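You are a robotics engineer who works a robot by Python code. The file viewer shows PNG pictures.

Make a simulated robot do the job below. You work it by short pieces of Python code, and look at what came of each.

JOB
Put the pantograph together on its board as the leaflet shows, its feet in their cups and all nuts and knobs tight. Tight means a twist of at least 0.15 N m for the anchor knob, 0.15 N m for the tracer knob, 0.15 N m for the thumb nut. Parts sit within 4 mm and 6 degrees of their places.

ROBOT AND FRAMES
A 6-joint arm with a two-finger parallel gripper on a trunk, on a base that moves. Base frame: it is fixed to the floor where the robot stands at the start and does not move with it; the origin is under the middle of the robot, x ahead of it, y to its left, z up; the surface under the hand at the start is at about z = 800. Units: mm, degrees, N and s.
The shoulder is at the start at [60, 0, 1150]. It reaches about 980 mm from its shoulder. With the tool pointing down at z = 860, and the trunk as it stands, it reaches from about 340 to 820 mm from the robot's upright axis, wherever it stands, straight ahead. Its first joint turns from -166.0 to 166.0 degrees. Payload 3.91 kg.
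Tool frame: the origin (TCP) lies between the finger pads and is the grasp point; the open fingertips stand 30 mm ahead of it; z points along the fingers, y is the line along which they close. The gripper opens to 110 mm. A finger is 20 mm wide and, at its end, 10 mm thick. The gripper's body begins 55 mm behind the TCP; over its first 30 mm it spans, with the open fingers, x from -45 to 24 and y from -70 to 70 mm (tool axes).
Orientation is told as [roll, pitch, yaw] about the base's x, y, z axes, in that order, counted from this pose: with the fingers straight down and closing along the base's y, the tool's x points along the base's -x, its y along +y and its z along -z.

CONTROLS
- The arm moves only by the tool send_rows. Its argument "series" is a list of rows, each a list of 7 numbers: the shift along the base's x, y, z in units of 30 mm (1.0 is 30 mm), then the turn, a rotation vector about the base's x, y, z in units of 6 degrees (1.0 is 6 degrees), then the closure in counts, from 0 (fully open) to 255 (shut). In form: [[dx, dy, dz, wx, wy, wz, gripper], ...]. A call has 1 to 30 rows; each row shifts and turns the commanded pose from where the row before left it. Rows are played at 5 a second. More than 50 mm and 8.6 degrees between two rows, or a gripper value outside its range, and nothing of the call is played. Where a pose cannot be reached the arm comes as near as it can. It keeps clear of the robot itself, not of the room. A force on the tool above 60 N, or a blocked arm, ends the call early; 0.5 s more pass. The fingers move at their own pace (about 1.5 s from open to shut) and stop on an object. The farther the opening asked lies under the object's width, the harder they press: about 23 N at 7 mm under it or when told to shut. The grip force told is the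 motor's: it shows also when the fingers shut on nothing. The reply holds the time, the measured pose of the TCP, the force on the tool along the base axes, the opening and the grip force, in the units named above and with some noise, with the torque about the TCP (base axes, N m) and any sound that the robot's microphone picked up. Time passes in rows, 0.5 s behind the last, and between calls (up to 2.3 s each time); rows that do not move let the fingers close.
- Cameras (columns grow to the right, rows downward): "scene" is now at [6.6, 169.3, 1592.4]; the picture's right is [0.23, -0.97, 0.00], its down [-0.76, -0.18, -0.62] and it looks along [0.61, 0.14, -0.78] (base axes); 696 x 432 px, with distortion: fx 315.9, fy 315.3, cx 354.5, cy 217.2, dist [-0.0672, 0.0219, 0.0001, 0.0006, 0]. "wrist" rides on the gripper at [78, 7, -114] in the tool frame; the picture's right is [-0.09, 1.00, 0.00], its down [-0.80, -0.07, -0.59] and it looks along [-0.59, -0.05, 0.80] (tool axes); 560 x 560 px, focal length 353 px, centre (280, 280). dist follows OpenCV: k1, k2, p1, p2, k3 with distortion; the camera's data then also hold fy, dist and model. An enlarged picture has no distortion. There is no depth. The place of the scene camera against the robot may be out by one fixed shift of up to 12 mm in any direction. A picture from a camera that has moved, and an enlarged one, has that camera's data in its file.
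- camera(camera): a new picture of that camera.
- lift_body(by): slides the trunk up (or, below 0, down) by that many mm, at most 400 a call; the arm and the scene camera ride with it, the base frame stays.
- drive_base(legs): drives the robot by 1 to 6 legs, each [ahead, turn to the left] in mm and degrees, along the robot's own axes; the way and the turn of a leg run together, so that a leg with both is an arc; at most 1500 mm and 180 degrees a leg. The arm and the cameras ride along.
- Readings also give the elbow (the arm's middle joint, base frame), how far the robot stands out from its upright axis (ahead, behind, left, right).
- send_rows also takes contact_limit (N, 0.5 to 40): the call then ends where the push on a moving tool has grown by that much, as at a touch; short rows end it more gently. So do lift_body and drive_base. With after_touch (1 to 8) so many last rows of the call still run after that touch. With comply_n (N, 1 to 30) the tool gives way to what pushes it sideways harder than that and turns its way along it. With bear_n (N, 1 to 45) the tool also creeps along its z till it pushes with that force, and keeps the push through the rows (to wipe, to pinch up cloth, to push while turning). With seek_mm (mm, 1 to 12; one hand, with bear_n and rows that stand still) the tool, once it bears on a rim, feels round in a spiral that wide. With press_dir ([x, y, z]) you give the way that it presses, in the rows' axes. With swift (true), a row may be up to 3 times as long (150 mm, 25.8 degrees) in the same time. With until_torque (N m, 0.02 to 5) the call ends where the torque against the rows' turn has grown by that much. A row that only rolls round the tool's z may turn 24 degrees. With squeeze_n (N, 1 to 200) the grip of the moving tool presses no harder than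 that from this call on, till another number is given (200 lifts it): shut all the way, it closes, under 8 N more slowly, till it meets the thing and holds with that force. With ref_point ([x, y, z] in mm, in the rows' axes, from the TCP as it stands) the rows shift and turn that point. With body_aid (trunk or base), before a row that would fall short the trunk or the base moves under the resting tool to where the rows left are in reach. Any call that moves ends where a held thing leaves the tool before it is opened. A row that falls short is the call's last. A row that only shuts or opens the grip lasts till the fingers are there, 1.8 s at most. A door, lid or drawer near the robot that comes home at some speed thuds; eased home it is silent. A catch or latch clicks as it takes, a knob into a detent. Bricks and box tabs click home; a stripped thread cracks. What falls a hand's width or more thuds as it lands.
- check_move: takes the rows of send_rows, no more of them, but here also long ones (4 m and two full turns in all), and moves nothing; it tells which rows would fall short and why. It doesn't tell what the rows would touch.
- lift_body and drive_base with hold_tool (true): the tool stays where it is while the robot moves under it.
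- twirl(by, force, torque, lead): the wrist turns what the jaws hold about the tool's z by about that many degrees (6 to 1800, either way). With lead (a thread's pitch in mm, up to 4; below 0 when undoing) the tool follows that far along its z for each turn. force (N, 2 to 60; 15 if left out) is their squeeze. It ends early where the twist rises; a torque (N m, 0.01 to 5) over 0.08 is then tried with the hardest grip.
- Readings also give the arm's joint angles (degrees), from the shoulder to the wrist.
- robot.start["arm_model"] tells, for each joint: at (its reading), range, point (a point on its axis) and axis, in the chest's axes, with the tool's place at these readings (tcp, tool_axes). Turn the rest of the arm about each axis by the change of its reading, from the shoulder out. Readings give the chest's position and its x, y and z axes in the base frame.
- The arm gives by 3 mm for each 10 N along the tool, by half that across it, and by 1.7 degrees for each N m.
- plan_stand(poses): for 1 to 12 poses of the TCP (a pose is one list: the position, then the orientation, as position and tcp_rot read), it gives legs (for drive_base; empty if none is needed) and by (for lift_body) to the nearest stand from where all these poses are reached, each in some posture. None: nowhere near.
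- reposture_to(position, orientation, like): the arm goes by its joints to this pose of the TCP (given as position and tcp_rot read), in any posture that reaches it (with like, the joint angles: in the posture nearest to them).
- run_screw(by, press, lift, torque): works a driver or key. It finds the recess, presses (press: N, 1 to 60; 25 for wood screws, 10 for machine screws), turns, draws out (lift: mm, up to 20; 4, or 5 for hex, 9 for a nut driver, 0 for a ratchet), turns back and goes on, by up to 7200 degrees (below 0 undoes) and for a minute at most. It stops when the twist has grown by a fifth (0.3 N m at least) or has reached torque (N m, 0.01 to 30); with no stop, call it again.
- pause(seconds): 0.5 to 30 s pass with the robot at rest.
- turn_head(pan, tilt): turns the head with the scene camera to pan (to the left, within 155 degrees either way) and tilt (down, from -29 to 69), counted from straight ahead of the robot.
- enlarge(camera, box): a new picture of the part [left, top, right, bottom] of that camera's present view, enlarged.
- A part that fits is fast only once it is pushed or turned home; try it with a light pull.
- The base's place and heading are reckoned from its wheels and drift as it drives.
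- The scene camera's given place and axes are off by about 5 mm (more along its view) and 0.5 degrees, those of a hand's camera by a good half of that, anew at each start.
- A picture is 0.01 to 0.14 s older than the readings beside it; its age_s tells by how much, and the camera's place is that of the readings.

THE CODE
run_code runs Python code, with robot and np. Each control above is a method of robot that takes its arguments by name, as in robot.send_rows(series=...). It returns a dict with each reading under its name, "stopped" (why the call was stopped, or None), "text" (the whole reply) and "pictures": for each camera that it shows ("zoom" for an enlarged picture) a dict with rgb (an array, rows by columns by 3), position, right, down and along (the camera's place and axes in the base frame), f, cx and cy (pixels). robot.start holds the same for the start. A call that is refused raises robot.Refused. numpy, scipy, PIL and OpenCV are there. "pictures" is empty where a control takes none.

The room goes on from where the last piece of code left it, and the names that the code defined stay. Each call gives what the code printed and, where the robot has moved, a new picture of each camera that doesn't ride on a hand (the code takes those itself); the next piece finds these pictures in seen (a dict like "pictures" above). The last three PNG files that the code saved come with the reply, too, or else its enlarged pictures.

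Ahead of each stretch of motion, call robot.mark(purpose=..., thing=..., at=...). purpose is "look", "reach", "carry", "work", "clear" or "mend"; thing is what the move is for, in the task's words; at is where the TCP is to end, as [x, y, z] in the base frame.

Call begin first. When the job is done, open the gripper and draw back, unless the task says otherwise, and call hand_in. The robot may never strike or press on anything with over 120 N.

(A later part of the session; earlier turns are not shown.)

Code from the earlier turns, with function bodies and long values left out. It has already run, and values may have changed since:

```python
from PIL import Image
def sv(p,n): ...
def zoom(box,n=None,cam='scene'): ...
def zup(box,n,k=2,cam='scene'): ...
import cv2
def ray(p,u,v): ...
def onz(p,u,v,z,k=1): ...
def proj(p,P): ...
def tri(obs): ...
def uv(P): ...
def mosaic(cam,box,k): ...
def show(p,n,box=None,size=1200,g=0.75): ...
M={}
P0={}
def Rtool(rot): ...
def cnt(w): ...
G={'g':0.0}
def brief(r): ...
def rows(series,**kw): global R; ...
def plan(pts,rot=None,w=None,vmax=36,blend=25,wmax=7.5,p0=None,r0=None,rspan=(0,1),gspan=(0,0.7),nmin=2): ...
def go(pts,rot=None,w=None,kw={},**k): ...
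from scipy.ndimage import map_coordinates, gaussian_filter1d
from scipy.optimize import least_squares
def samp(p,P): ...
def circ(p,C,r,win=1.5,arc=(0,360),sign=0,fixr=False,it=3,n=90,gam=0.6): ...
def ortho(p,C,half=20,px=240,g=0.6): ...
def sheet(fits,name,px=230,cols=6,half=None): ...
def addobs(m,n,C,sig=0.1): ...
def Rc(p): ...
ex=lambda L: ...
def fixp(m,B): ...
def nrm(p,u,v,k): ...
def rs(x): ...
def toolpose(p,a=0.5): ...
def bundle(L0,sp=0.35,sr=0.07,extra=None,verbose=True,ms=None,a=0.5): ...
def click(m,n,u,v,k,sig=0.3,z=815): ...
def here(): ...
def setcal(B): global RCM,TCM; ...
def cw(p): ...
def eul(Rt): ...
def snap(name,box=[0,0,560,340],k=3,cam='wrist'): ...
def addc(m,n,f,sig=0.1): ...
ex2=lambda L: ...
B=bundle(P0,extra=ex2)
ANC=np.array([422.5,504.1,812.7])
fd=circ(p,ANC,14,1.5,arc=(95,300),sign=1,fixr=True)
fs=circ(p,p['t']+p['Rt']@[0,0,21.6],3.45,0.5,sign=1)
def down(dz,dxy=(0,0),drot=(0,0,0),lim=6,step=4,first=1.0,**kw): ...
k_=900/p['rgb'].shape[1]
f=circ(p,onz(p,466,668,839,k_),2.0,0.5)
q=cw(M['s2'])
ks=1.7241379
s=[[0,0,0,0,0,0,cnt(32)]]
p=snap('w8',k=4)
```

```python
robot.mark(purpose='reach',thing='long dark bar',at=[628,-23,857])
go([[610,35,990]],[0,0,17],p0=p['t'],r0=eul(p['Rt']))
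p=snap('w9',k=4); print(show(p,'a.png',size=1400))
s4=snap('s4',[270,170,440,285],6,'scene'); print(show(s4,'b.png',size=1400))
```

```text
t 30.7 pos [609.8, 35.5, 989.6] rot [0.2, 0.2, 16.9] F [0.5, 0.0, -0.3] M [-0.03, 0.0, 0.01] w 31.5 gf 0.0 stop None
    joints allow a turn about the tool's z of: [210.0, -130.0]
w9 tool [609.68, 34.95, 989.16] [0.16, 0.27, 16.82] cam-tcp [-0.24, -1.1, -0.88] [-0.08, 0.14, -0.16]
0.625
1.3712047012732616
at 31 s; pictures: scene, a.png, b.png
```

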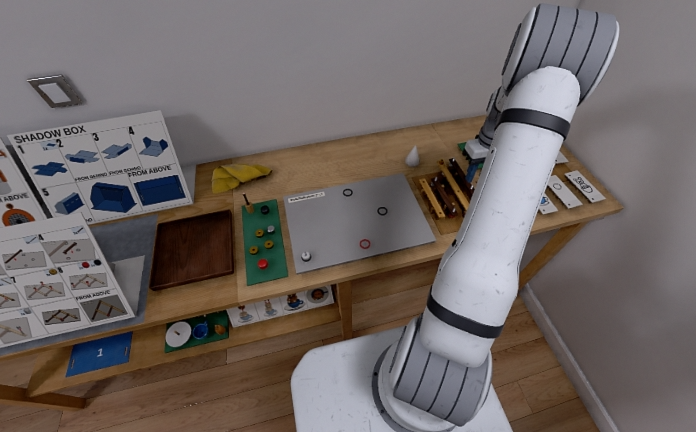

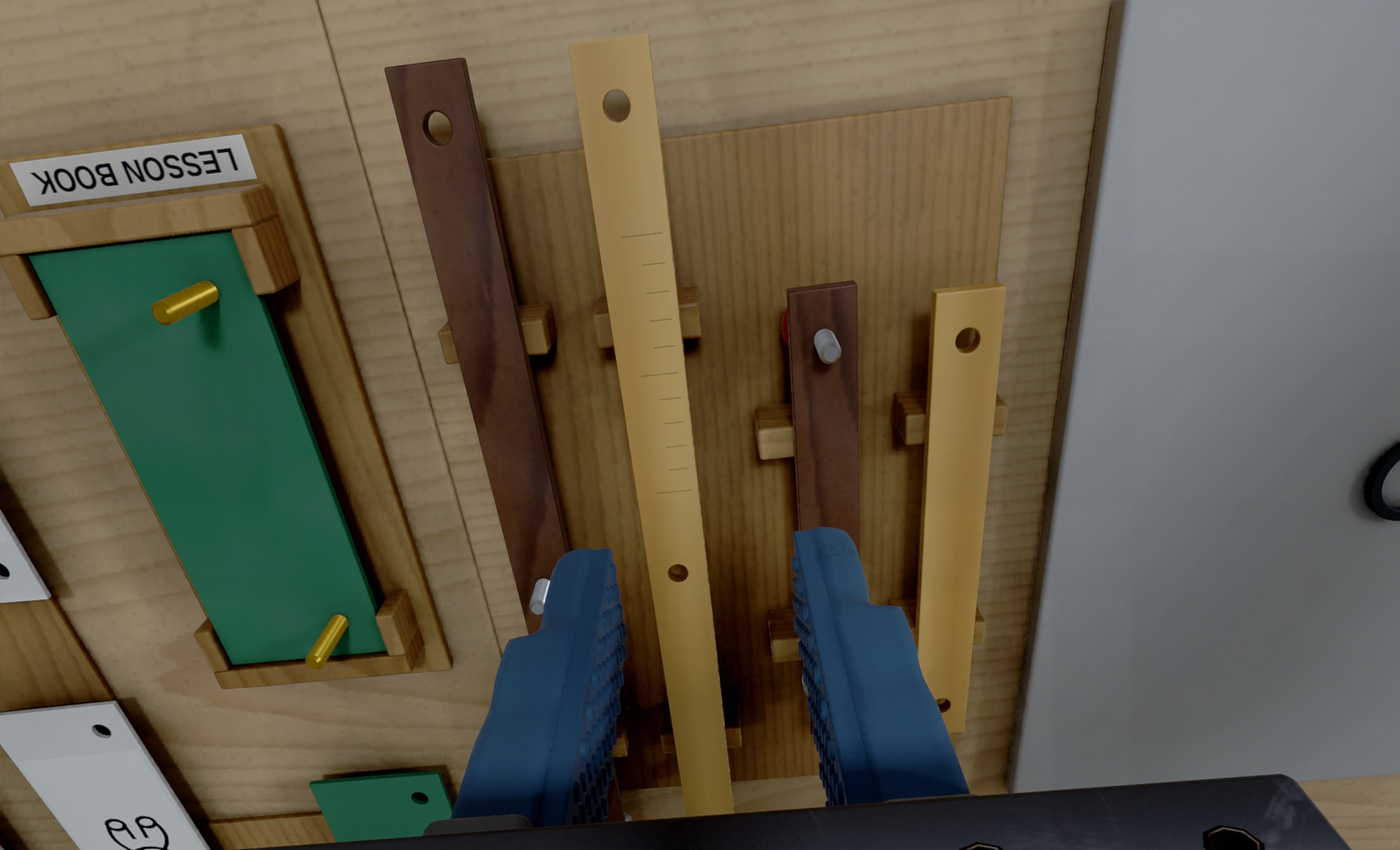

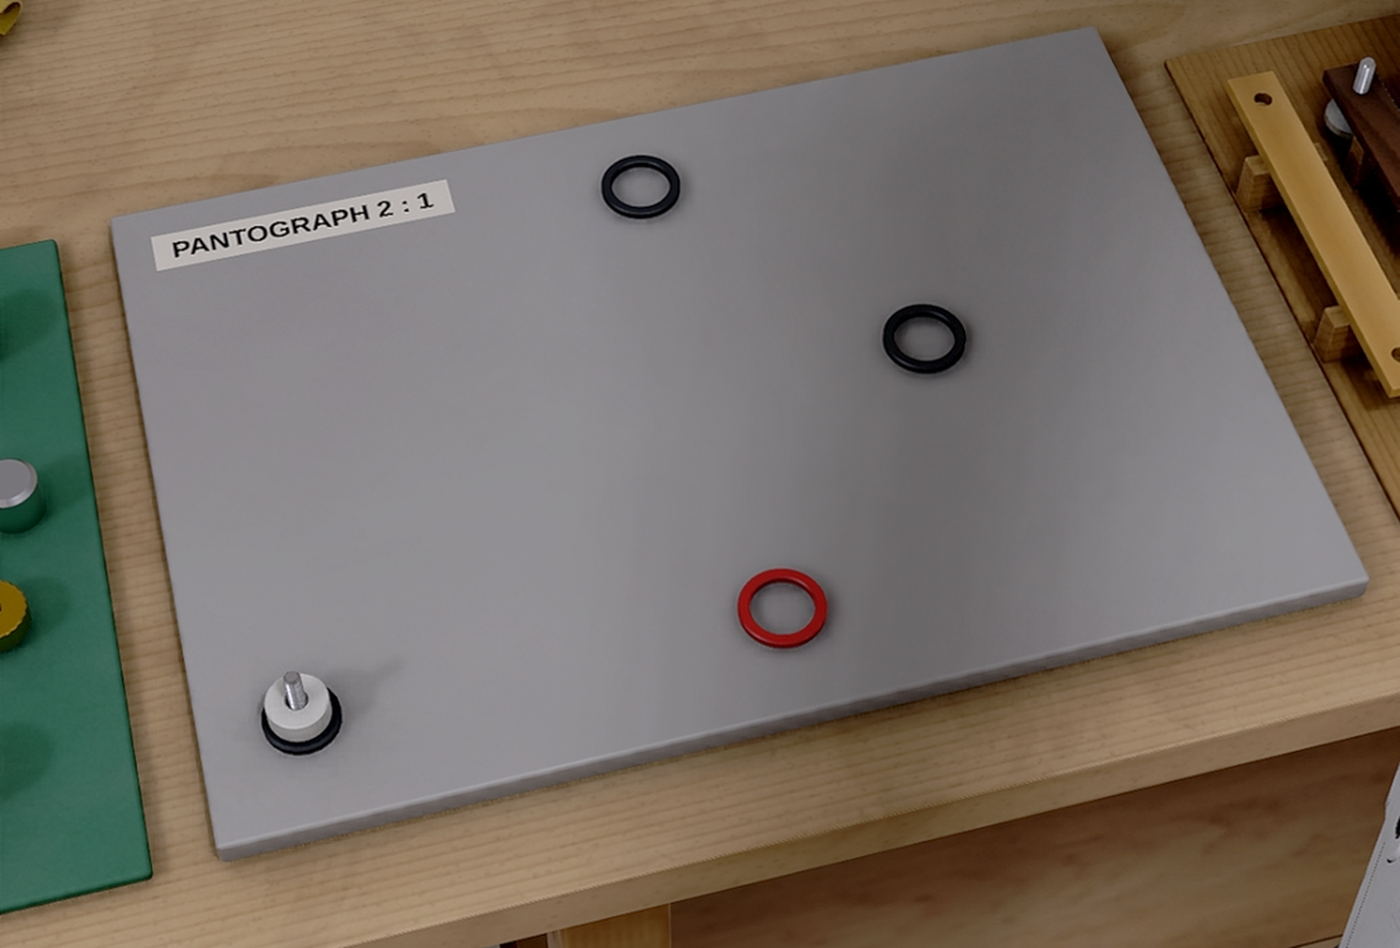

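```python
cl={'s2':(ks,dict(ld_hole=(890,731),ll_hole=(748,763),ll_mid=(544,432),sl_n=(359,654),sl_f=(189,337))),
'w9':(.625,dict(ld_hole=(438,128),ll_hole=(616,105),ll_mid=(678,573),sl_n=(967,340))),
'w8':(.625,dict(sl_n=(90,514),sl_f=(254,809))),
'w1':(.625,dict(sl_n=(110,373),sl_f=(229,611),ll_mid=(8,521)))}
ft={}
for m,(k,d) in cl.items():
    q=cw(M[m])
    for n,c in d.items():
        f=circ(q,onz(q,*c,831,k),3.7,0.8,sign=0 if n=='ld_hole' else 1); ft[m,n]=f; print(m,n,f['C'],round(f['r'],2),round(f['err'],2)); addc(m,n,f,0.15 if m[0]=='w' else 0.3)
q=cw(M['w8']); f1=circ(q,B['L']['red'],12,2.5); f2=circ(q,f1['C'],16); print(f1['C'],f1['r'],f2['C'],f2['r']); ft['red']=f2; addc('w8','red',dict(p=q,C=(f1['C']+f2['C'])/2))
f2=circ(q,B['L']['right'],16.3,2.5,arc=(20,170),fixr=True,sign=1); print(f2['C']); ft['right']=f2
def clickc(m,n,u,v,k,sig=0.3,z=815):
    q=cw(M[m]); C=onz(q,u,v,z,k); addc(m,n,dict(p=q,C=C),sig); P0.setdefault(n,C)
clickc('w9','sd_nt',830,354,.625,.3,848); clickc('s2','sd_nt',508,606,ks,.5,848); clickc('w1','sd_nt',4,383,.625,.8,848)
clickc('w9','ld_mt',536,609,.625,.3,848); clickc('s2','ld_mt',692,372,ks,.5,848)
clickc('w1','ld_et',48,737,.625,.5,848); clickc('s2','ld_et',505,91,ks,.5,848)
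clickc('w1','sd_ft',146,624,.625,.5,848); clickc('s2','sd_ft',319,292,ks,.5,848); clickc('w8','sd_ft',139,833,.625,.4,848)
clickc('w1','sleeve',121,730,.625,.4,843); clickc('s2','sleeve',377,118,ks,.4,843)
sheet(ft,'a.png')
ex3=lambda L:ex2(L)+[(L['ll_hole'][2]-L['ll_mid'][2])/.1,(L['sl_n'][2]-L['sl_f'][2])/.1,(L['ld_mt'][2]-L['ld_et'][2])/.1,(L['sd_nt'][2]-L['sd_ft'][2])/.1]
B=bundle(P0,sp=0.45,extra=ex3); setcal(B); L=B['L']
def dd(a,b): d=L[b]-L[a]; print(a,b,round(np.linalg.norm(d[:2]),2),round(np.degrees(np.arctan2(d[1],d[0])),2))
for a,b in [('ll_hole','ll_mid'),('sl_n','sl_f'),('ld_hole','ld_mt'),('ld_hole','ld_et'),('sd_nt','sd_ft'),('disc','top'),('red','right'),('top','right'),('disc','red'),('ll_hole','sleeve')]: dd(a,b)
print({k:v for k,v in B['res'].items() if np.abs(v).max()>2})
```

```text
s2 ld_hole [560.85 -46.35 831.  ] 3.56 0.13
s2 ll_hole [547.39  -1.51 831.  ] 3.42 0.06
s2 ll_mid [676.6   38.48 831.  ] 3.34 0.1
s2 sl_n [583.92 108.54 831.  ] 3.55 0.1
s2 sl_f [713.02 148.65 831.  ] 3.43 0.12
w9 ld_hole [559.19 -45.44 831.  ] 3.79 0.06
w9 ll_hole [545.05  -0.38 831.  ] 3.61 0.02
w9 ll_mid [674.82  39.74 831.  ] 3.47 0.02
w9 sl_n [582.04 110.16 831.  ] 3.64 0.02
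w8 sl_n [584.23 108.02 831.  ] 3.63 0.02
w8 sl_f [714.54 148.27 831.  ] 3.5 0.09
w1 sl_n [582.98 107.4  831.  ] 3.59 0.06
w1 sl_f [712.2  147.61 831.  ] 3.54 0.06
w1 ll_mid [675.61  37.32 831.  ] 3.34 0.02
[473.93 338.7  814.38] 11.561055415347973 [474.25 339.   814.38] 15.950540940253003
[598.86 286.46 813.19]
chi2 54.1 dof 93 wrist [ 0.2  -0.21  0.57  2.36 -0.38 -2.54] [0.09 0.07 0.04 0.32 0.23 0.41] scene [-0.4  -0.05  0.03 -0.61 -0.25 10.88] [9.58 0.7 ]
   s1 [-0.   -0.    0.   -0.    0.    0.01]
   s2 [ 0.  0. -0.  0. -0. -0.]
   w1 [ 0.04 -0.04  0.05 -0.19  0.53  0.12]
   w2 [-0.04 -0.   -0.05  0.11 -0.73  0.05]
   w3 [-0.01  0.02 -0.02 -0.38 -0.33 -0.09]
   w4 [ 0.    0.   -0.01  0.43  0.07  0.19]
   w5 [ 0.   -0.    0.    0.14  0.04  0.06]
   w7 [ 0.    0.    0.   -0.37  0.62 -0.15]
   w8 [ 0.    0.06 -0.01 -0.11 -0.29 -0.45]
   w9 [ 0.   -0.03  0.02  0.37  0.08  0.23]
   disc [422.46 504.   813.33] [0.34 0.23 0.66]
   ld_et [816.66  34.58 847.05] [1.44 0.94 1.38]
   ld_hole [559.43 -45.1  832.71] [0.55 0.57 0.98]
   ld_mt [689.45  -6.   847.04] [1.03 0.61 1.38]
   ll_hole [545.36  -0.2  833.39] [0.5  0.48 0.72]
   ll_mid [674.19  39.6  833.38] [0.59 0.48 0.72]
   n1 [497.12 655.55 818.21] [0.37 0.32 0.66]
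   n2 [437.44 659.69 818.21] [0.36 0.33 0.66]
   n3 [458.69 619.13 818.19] [0.35 0.28 0.66]
   ptop [587.5  705.45 890.8 ] [0.81 0.91 1.27]
   red [473.58 338.29 815.05] [0.37 0.25 0.66]
   right [598.09 285.95 813.68] [0.46 0.31 0.68]
   sd_ft [717.85 109.5  848.47] [0.9  0.6  0.88]
   sd_nt [590.16  67.63 848.47] [0.56 0.48 0.88]
   sl_f [710.62 149.35 833.48] [0.64 0.43 0.66]
   sl_n [582.04 109.42 833.47] [0.47 0.41 0.65]
   sleeve [801.94  80.21 847.19] [1.77 1.04 1.79]
   studtop [422.42 503.98 840.37] [0.34 0.23 0.8 ]
   top [671.09 399.31 813.68] [0.52 0.28 0.67]
   weight [509.86 622.69 823.58] [0.38 0.28 0.69]
   white [545.31 641.28 815.2 ] [0.41 0.32 0.69]
ll_hole ll_mid 134.84 17.17
sl_n sl_f 134.65 17.25
ld_hole ld_mt 135.78 16.74
ld_hole ld_et 269.29 17.21
sd_nt sd_ft 134.37 18.15
disc top 269.76 -22.84
red right 135.06 -22.8
top right 134.83 -122.78
disc red 173.42 -72.86
ll_hole sleeve 268.88 17.4
{}
at 31 s; pictures: a.png
```

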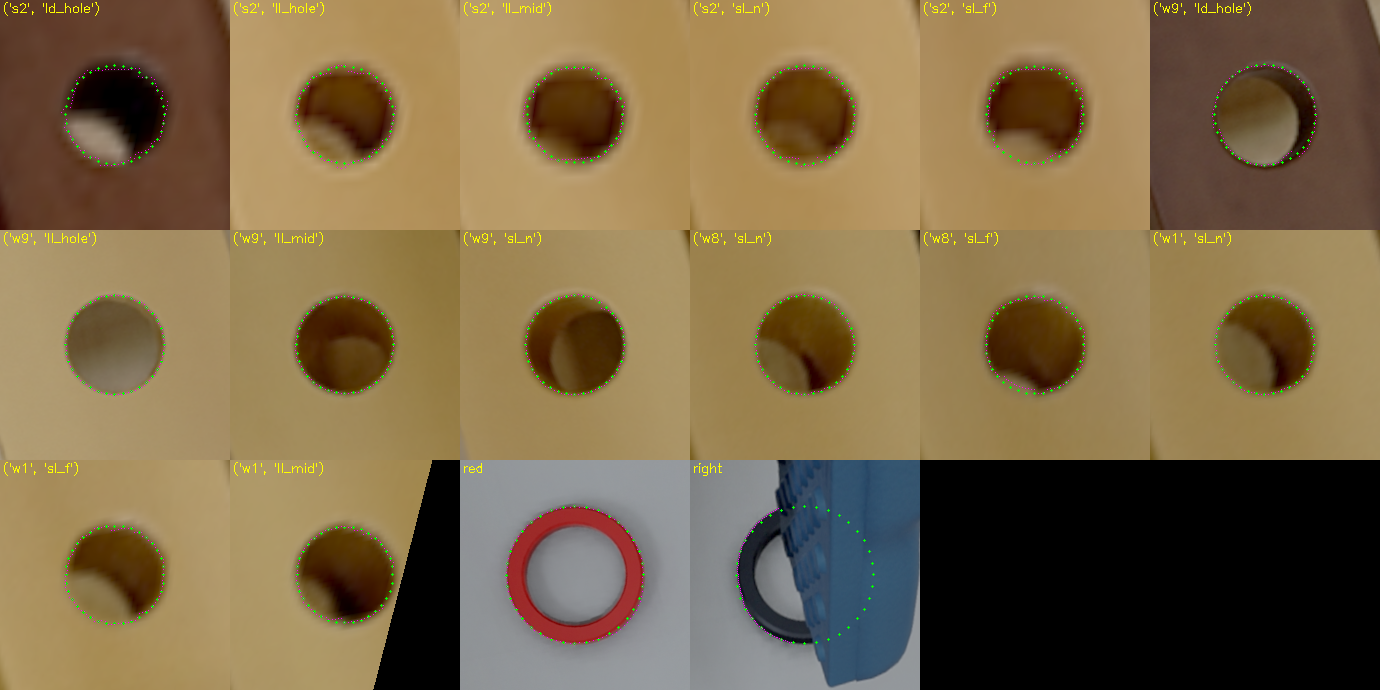

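```python
def dirv(a): a=np.radians(a); return np.array([np.cos(a),np.sin(a),0.])
def edge(p,O,ang,off,s0,s1,win=1.5,sign=0,gam=0.6,n=80):
    d,nv=dirv(ang),dirv(ang+90); ss=np.linspace(s0,s1,n); tt=off+np.arange(-win-.5,win+.5,0.04)
    I=samp(p,np.array(O)+ss[:,None,None]*d+tt[None,:,None]*nv)**gam
    g=gaussian_filter1d(I,3.5,axis=1,order=1); m=np.linalg.norm(g,axis=2) if sign==0 else sign*g.sum(2)
    ok=~np.isnan(m).any(1); m=np.nan_to_num(m); m[:,np.abs(tt-off)>win]=-1e9; t=tt[m.argmax(1)][ok]; ss=ss[ok]
    s=least_squares(lambda x:x[0]+x[1]*ss-t,[np.median(t),0],loss='soft_l1',f_scale=0.1); s=least_squares(lambda x:x[0]+x[1]*ss-t,s.x,loss='cauchy',f_scale=0.06)
    return dict(off=s.x[0],ang=ang+np.degrees(np.arctan(s.x[1])),err=float(np.median(np.abs(s.fun))),E=(np.array(O)+ss[:,None]*d+t[:,None]*nv)[np.abs(s.fun)<0.15])
def pe(n,e): print(n,round(e['off'],2),round(e['ang'],3),round(e['err'],3),len(e['E']))
def orthob(p,O,ang,ur,vr,sc=4,g=0.6,grid=10):
    us=np.arange(ur[0],ur[1],1/sc); vs=np.arange(vr[1],vr[0],-1/sc)
    im=np.ascontiguousarray((255*(np.nan_to_num(samp(p,np.array(O)+us[None,:,None]*dirv(ang)+vs[:,None,None]*dirv(ang+90)))/255)**g).astype('uint8'))
    for u in range(int(np.ceil(ur[0]/grid))*grid,ur[1],grid):
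        x=int((u-ur[0])*sc); cv2.putText(im,str(u),(x-8,10),0,0.33,(255,255,0),1)
        for v in range(int(np.ceil(vr[0]/grid))*grid,vr[1],grid):
            y=int((vr[1]-v)*sc); cv2.circle(im,(x,y),1,(0,255,255),-1); cv2.putText(im,str(v),(0,y+4),0,0.33,(255,255,0),1)
    return im
q=fixp('w9',B); O=np.array([559.43,-45.1,833.3])
Image.fromarray(orthob(q,O,17.2,(-30,240),(-40,170),5)).save('a.png')
Image.fromarray(orthob(q,O-[0,0,5],17.2,(-30,240),(-40,170),5)).save('b.png')
pe('ld R',edge(q,O,17.2,-10,-5,120)); pe('ld L',edge(q,O,17.2,10,-5,110))
pe('ll R',edge(q,L['ll_hole'],17.2,-10,-5,220)); pe('ll L',edge(q,L['ll_hole'],17.2,10,-5,220))
```

```text
ld R -9.75 17.23 0.025 79
ld L 9.94 17.186 0.031 62
ll R -9.95 17.129 0.028 80
ll L 10.03 17.277 0.041 75
at 31 s; pictures: a.png, b.png
```

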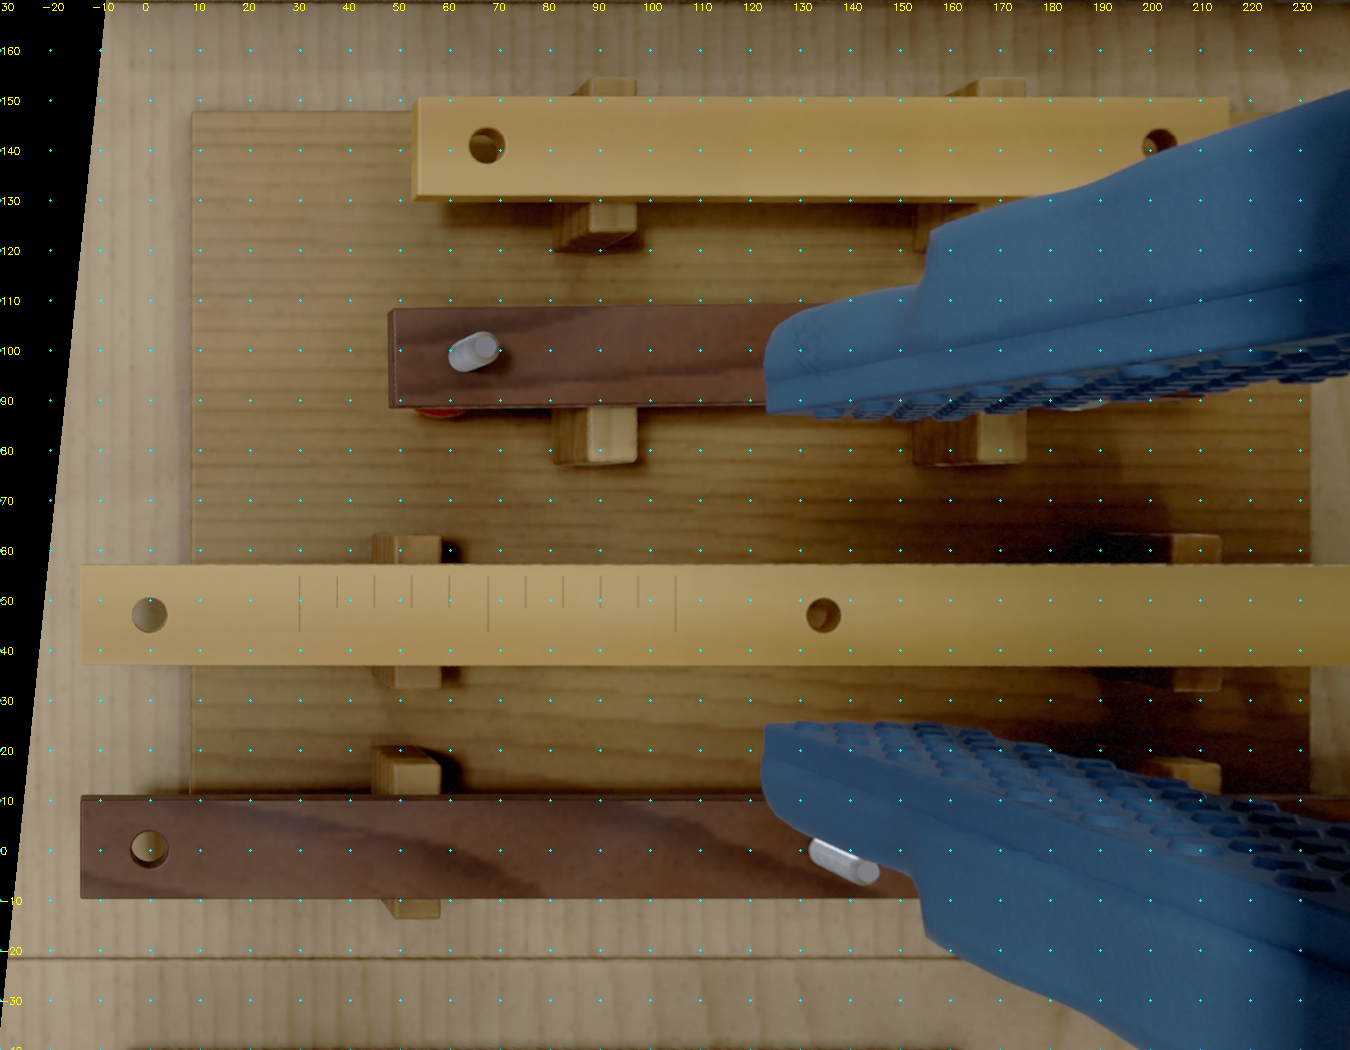

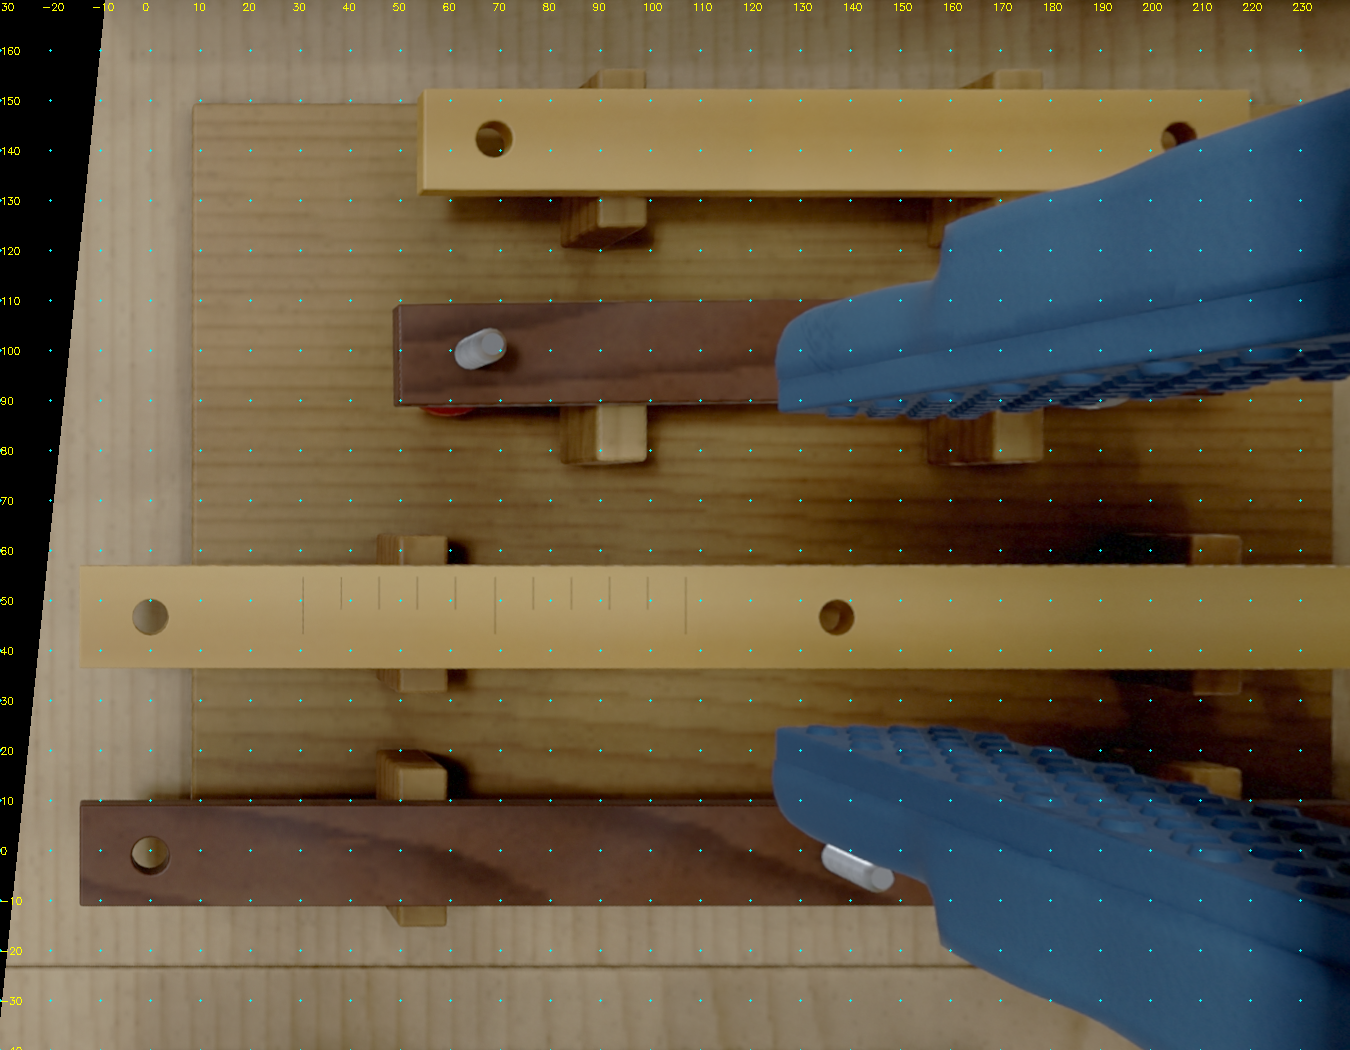

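```python
g=O+75*dirv(17.2)+0.1*dirv(107.2); g[2]=854.3; print(g)
robot.mark(purpose='reach',thing='long dark bar',at=g.tolist())
p=cw(M['w9'])
s=plan([g+[0,0,50],g],[0,0,17.2],p0=p['t'],r0=eul(p['Rt']),vmax=28)
rows(s+[[0,0,0,0,0,0,G['g']],[0,0,0,0,0,0,255]])
p=snap('w10',[140,0,420,340],4); print(show(p,'a.png'))
```

```text
[631.05 -22.83 854.3 ]
t 33.3 pos [632.3, -23.2, 855.2] rot [0.1, -0.1, 17.4] F [-0.4, 0.1, -0.2] M [0.0, 0.0, -0.01] w 19.2 gf 23.1 stop None
    mean force: [0.04, 0.21, -0.19]
    joints allow a turn about the tool's z of: [210.0, -130.0]
w10 tool [632.39, -23.59, 855.32] [0.13, -0.07, 17.37] cam-tcp [0.19, -0.78, 0.24] [0.07, 0.06, -0.06]
0.8823529411764706
at 33 s; pictures: scene, a.png
```

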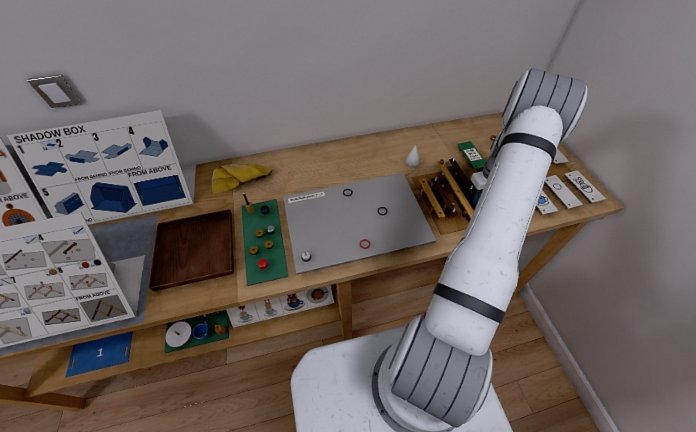

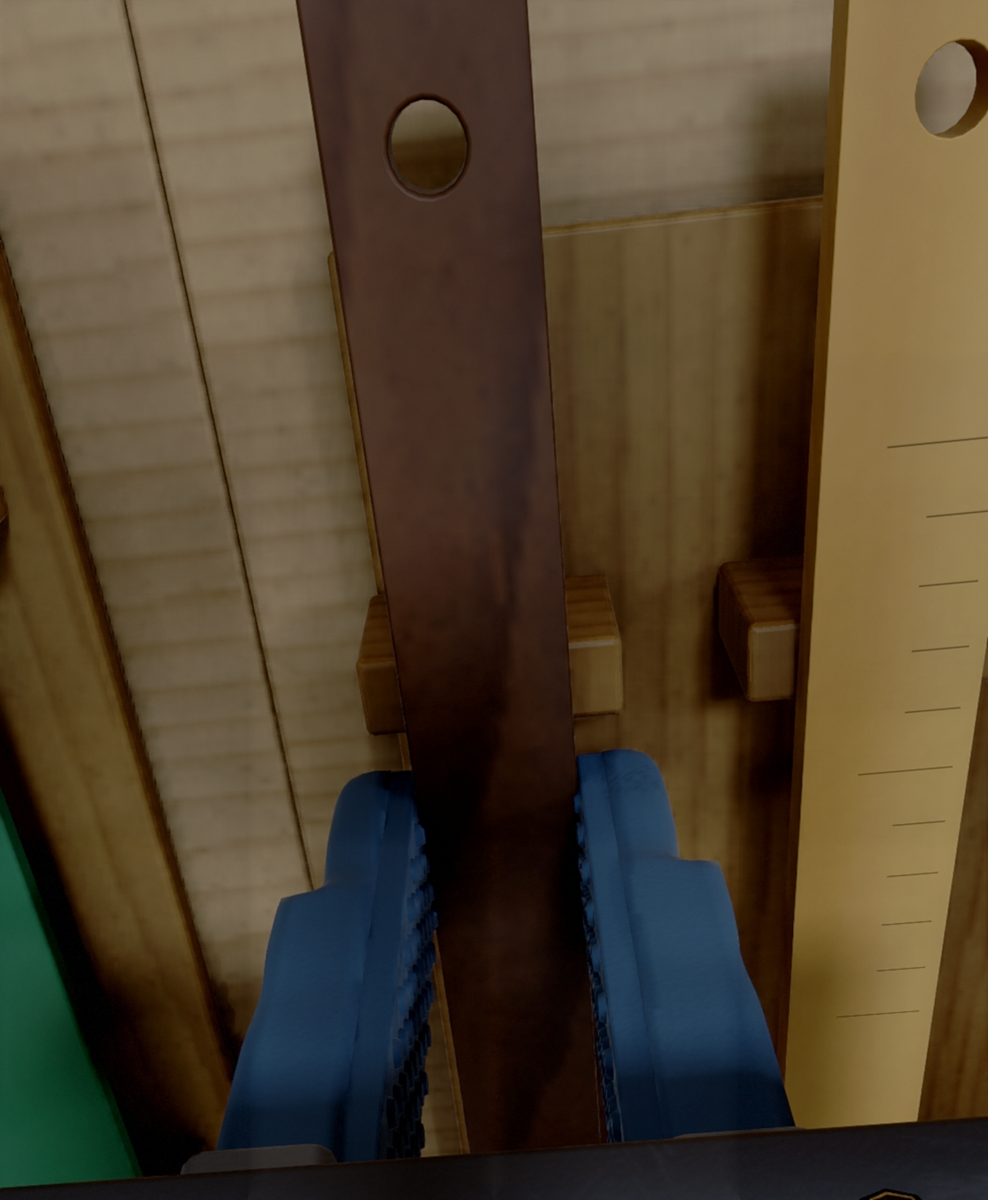

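```python
R00=Rtool([0,0,0])
def hand(p):
    q=dict(p); A=R00@RCM; q.update(position=R00@TCM,right=A[:,0],down=A[:,1],along=A[:,2]); return q
def h2w(p,X): return p['t']+p['Rt']@R00@np.array(X,float)
def w2h(p,X): return R00@p['Rt'].T@(np.array(X,float)-p['t'])
def barin(p,z,hx,r=3.8,s0=-85,s1=-14,sign=0):
    h=hand(p); O=np.array([0,0,z])
    a=edge(h,O,0,-10,s0,s1,1.0); b=edge(h,O,0,10,s0,s1,1.0); pe('R',a); pe('L',b)
    w0=b['off']-a['off']; w1=w0+hx*np.radians(b['ang']-a['ang'])
    print('width at grip',round(w0,3),'at hole',round(w1,3),'yaw',round((a['ang']+b['ang'])/2,3),'mid',round((a['off']+b['off'])/2,3))
    f=circ(h,[hx,0,z],r,1.2,sign=sign); print('hole',f['C'],round(f['r'],3),round(f['err'],3)); return f
f=barin(p,-22,-76)
f2=circ(p,L['ll_hole'],3.6,1.5,sign=1); print(f2['C'],f2['r']); sheet({'h':f,'l':f2},'a.png')
pe('ll R',edge(p,L['ll_hole'],17.2,-10,-5,100,1.2)); pe('ll L',edge(p,L['ll_hole'],17.2,10,60,120))
ANC=np.array([422.45,504.0,825.2]); YD=-22.82
g=ANC+76*dirv(YD); g[2]=885
robot.mark(purpose='carry',thing='long dark bar',at=[g[0],g[1],852])
go([[p['t'][0],p['t'][1],925],[g[0],g[1],925],g],[0,0,YD],p0=p['t'],r0=eul(p['Rt']),vmax=32,rspan=(0.12,0.85),blend=30)
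p=snap('w11',[0,0,560,340],4); print(show(p,'b.png',size=1400))
f=barin(p,-22,-76)
```

```text
R -9.95 0.099 0.038 56
L 9.98 0.025 0.026 60
width at grip 19.932 at hole 20.03 yaw 0.062 mid 0.016
hole [-75.52  -0.02 -22.  ] 3.762 0.044
[546.08  -0.47 833.39] 3.6308314834501356
ll R -10.51 17.137 0.014 80
ll L 9.58 17.157 0.012 66
t 38.2 pos [492.3, 475.8, 883.4] rot [-0.3, 0.0, -22.7] F [-0.3, 0.1, -1.1] M [0.01, 0.01, 0.01] w 19.2 gf 23.4 stop None
    joints allow a turn about the tool's z of: [120.0, -220.0]
w11 tool [492.28, 475.58, 883.51] [-0.3, 0.0, -22.76] cam-tcp [-0.05, -0.45, 0.23] [-0.01, 0.01, -0.12]
0.625
R -9.96 0.064 0.012 80
L 9.92 -0.018 0.008 68
width at grip 19.886 at hole 19.994 yaw 0.023 mid -0.021
hole [-75.84   0.03 -22.  ] 3.409 0.045
at 38 s; pictures: scene, a.png, b.png
```

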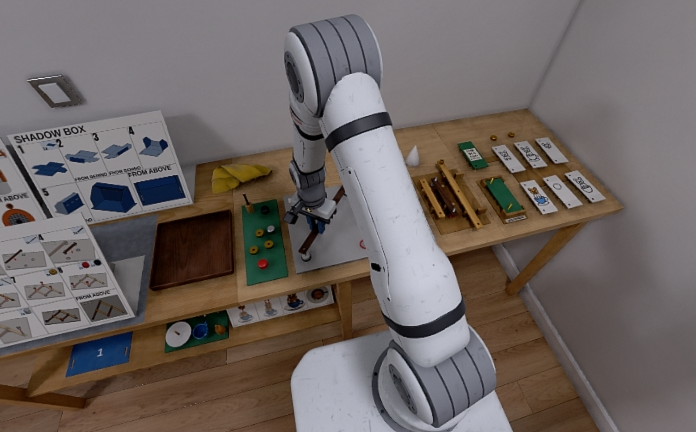

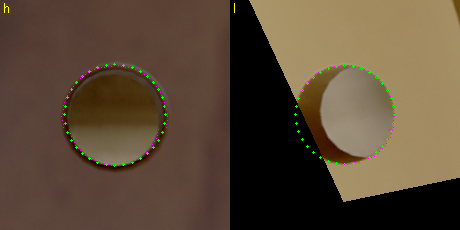

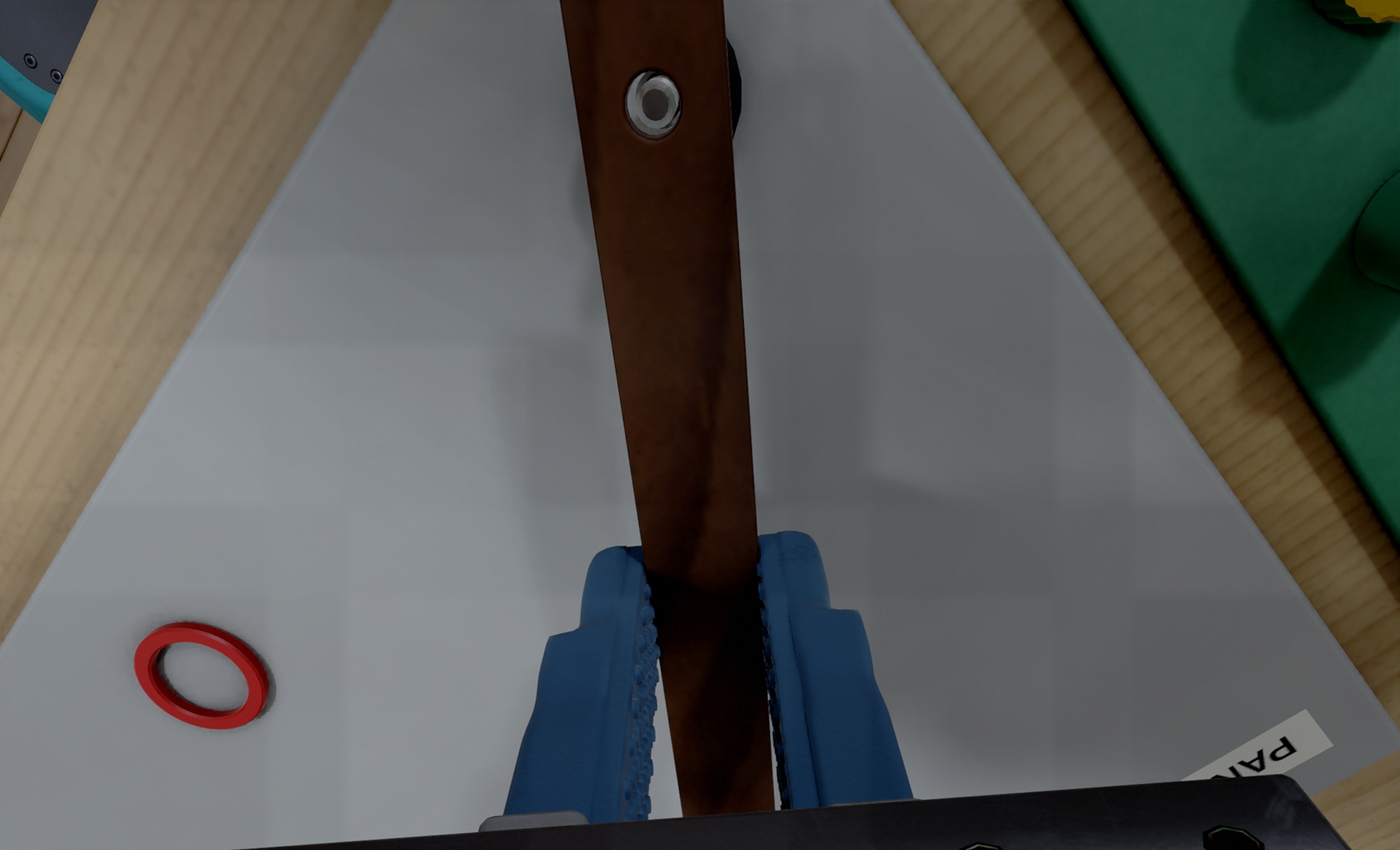

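```python
fs=circ(p,onz(p,655,104,840.3,.625),2.0,0.5); print('stud',fs['C'],fs['r'],fs['err'],'hole',h2w(p,[-75.55,0,-27]))
q=fixp('w1',B); C1=onz(q,1077,46,812,.625); C4=onz(q,140,176,812,.625); print(C1,C4)
pe('w1 front',edge(q,C1,-72.83,0,10,400,2)); pe('w1 left',edge(q,C1,17.17,0,10,200,2)); pe('w1 right',edge(q,C4,17.17,0,10,220,2))
q=fixp('w8',B); pe('w8 front',edge(q,C1,-72.83,0,50,400,2));pe('w8 right',edge(q,C4,17.17,0,10,220,2))
pe('w11 front',edge(p,C1,-72.83,0,60,230,2)); pe('w11 left',edge(p,C1,17.17,0,70,250,2))
s5=snap('s5',[275,170,391,275],6,'scene'); show(s5,'b.png'); sheet({'s':fs},'a.png',400)
```

```text
stud [422.88 503.74 840.3 ] 1.9896613972505717 0.003379211014946537 hole [422.55 504.67 856.52]
[372.9  524.94 812.  ] [495.94 127.8  812.  ]
w1 front -0.84 -72.796 0.046 56
w1 left 1.18 17.164 0.037 80
w1 right -1.32 17.237 0.034 79
w8 front -1.53 -72.606 0.191 33
w8 right -1.09 17.205 0.025 80
w11 front 0.33 -72.768 0.013 78
w11 left 1.15 17.213 0.011 80
at 38 s; pictures: b.png, a.png
```

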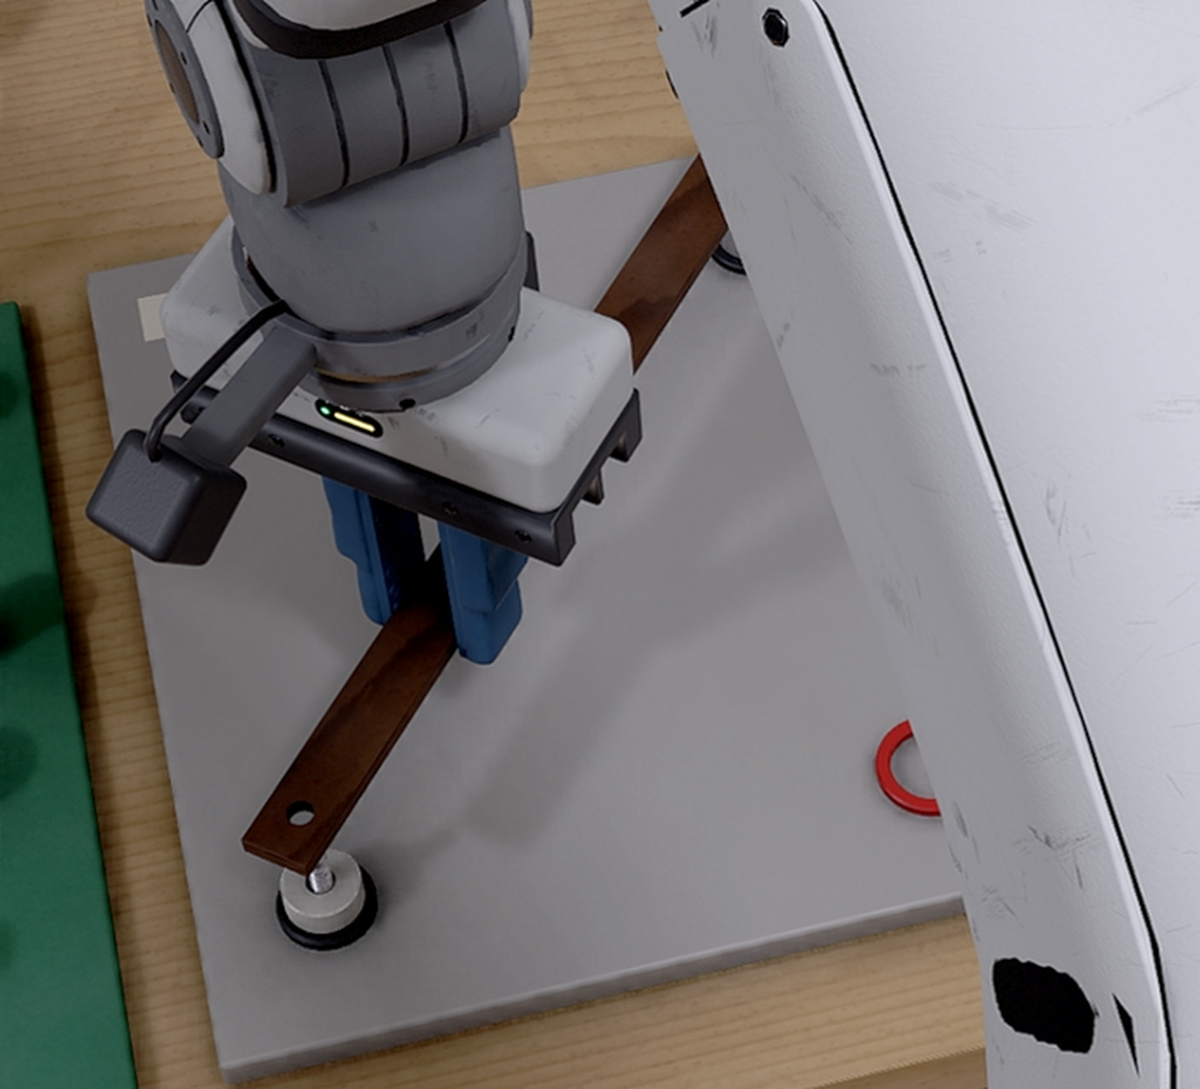

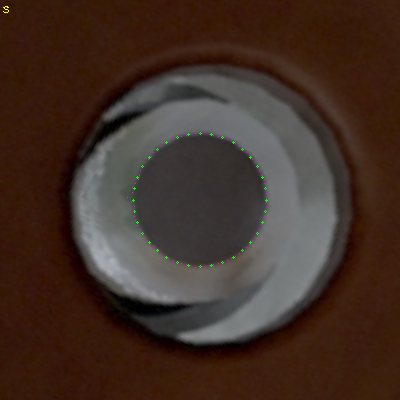

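```python
def aim(Xh,Xw,rot): return np.array(Xw,float)-Rtool(rot)@R00@np.array(Xh,float)
rot=[0.05,-0.13,-22.82]
g=aim([-75.55,0,-27],[fs['C'][0],fs['C'][1],842.5],rot)
go([g],rot,p0=p['t'],r0=eul(p['Rt']),vmax=12)
p=snap('w12',[0,0,560,280],3)
def chk_ld(p):
    fs=circ(p,[422.6,503.9,840.3],2.0,1.2,sign=1); print('stud',fs['C'],fs['r'],fs['err'],'hole',h2w(p,[-75.55,0,-27]),'foot',h2w(p,[194.45,0.1,-40]))
    pe('front',edge(p,C1,-72.83,0,60,200,2)); pe('left',edge(p,C1,17.17,0,70,200,2)); sheet({'s':fs},'a.png',400); return fs
fs=chk_ld(p)
```

```text
t 39.0 pos [491.4, 473.5, 870.1] rot [-0.3, 0.0, -22.7] F [0.4, 0.4, -0.9] M [0.03, 0.02, -0.01] w 19.2 gf 23.2 stop None
    joints allow a turn about the tool's z of: [120.0, -220.0]
w12 tool [491.7, 473.54, 870.31] [-0.28, -0.03, -22.77] cam-tcp [0.61, 0.08, 0.41] [0.04, -0.06, -0.14]
stud [422.99 503.5  840.3 ] 2.6126328890526134 0.1253058450661677 hole [422.   502.65 843.27] foot [670.98 398.19 830.41]
front 0.25 -72.767 0.014 79
left 0.2 17.214 0.011 80
at 39 s; pictures: scene, a.png
```

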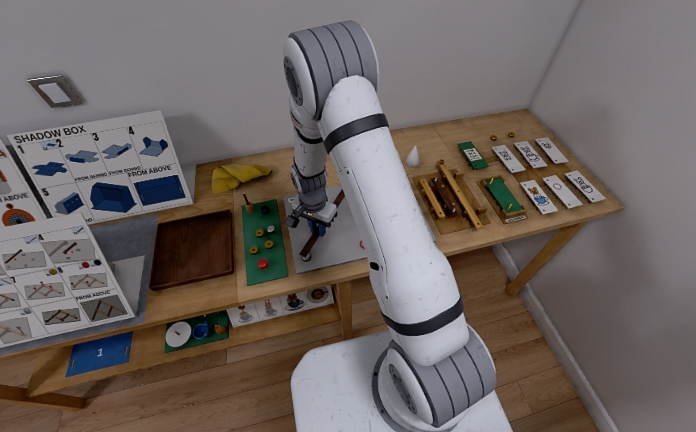

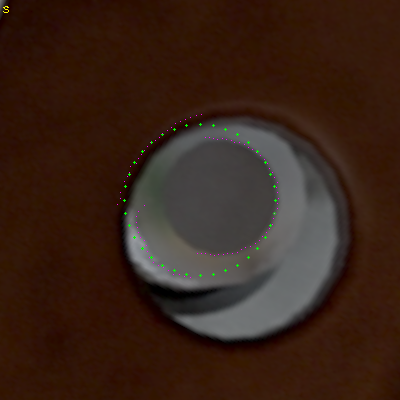

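```python
fs=circ(p,[423.09,502.74,840.3],2.0,0.4,sign=1); d=fs['C']-h2w(p,[-75.55,0,-27]); print(fs['C'],fs['r'],d)
down(18.3,d[:2],lim=3,step=2.5,first=0.7)
p=snap('w13',[0,0,560,280],3); show(p,'a.png')
s5=snap('s6',[275,170,391,275],6,'scene'); show(s5,'b.png')
```

```text
[423.08 502.79 840.3 ] 1.9946587688760573 [ 1.08  0.14 -2.97]
t 41.6 pos [492.9, 473.8, 852.1] rot [-0.3, -0.1, -22.7] F [0.2, 0.6, 0.9] M [-0.02, 0.02, 0.0] w 19.2 gf 22.6 stop stopped in row 9: the force on the tool changed by as much as was asked; the commanded pose now lies on the row's line, as far along as the tool got
    joints allow a turn about the tool's z of: [120.0, -220.0]
    stopped in row 9: the force on the tool changed by as much as was asked; the commanded pose now lies on the row's line, as far along as the tool got
w13 tool [492.67, 473.15, 852.16] [-0.23, -0.09, -22.75] cam-tcp [-0.47, -1.29, 0.11] [0.15, 0.03, -0.09]
at 42 s; pictures: scene, a.png, b.png
```

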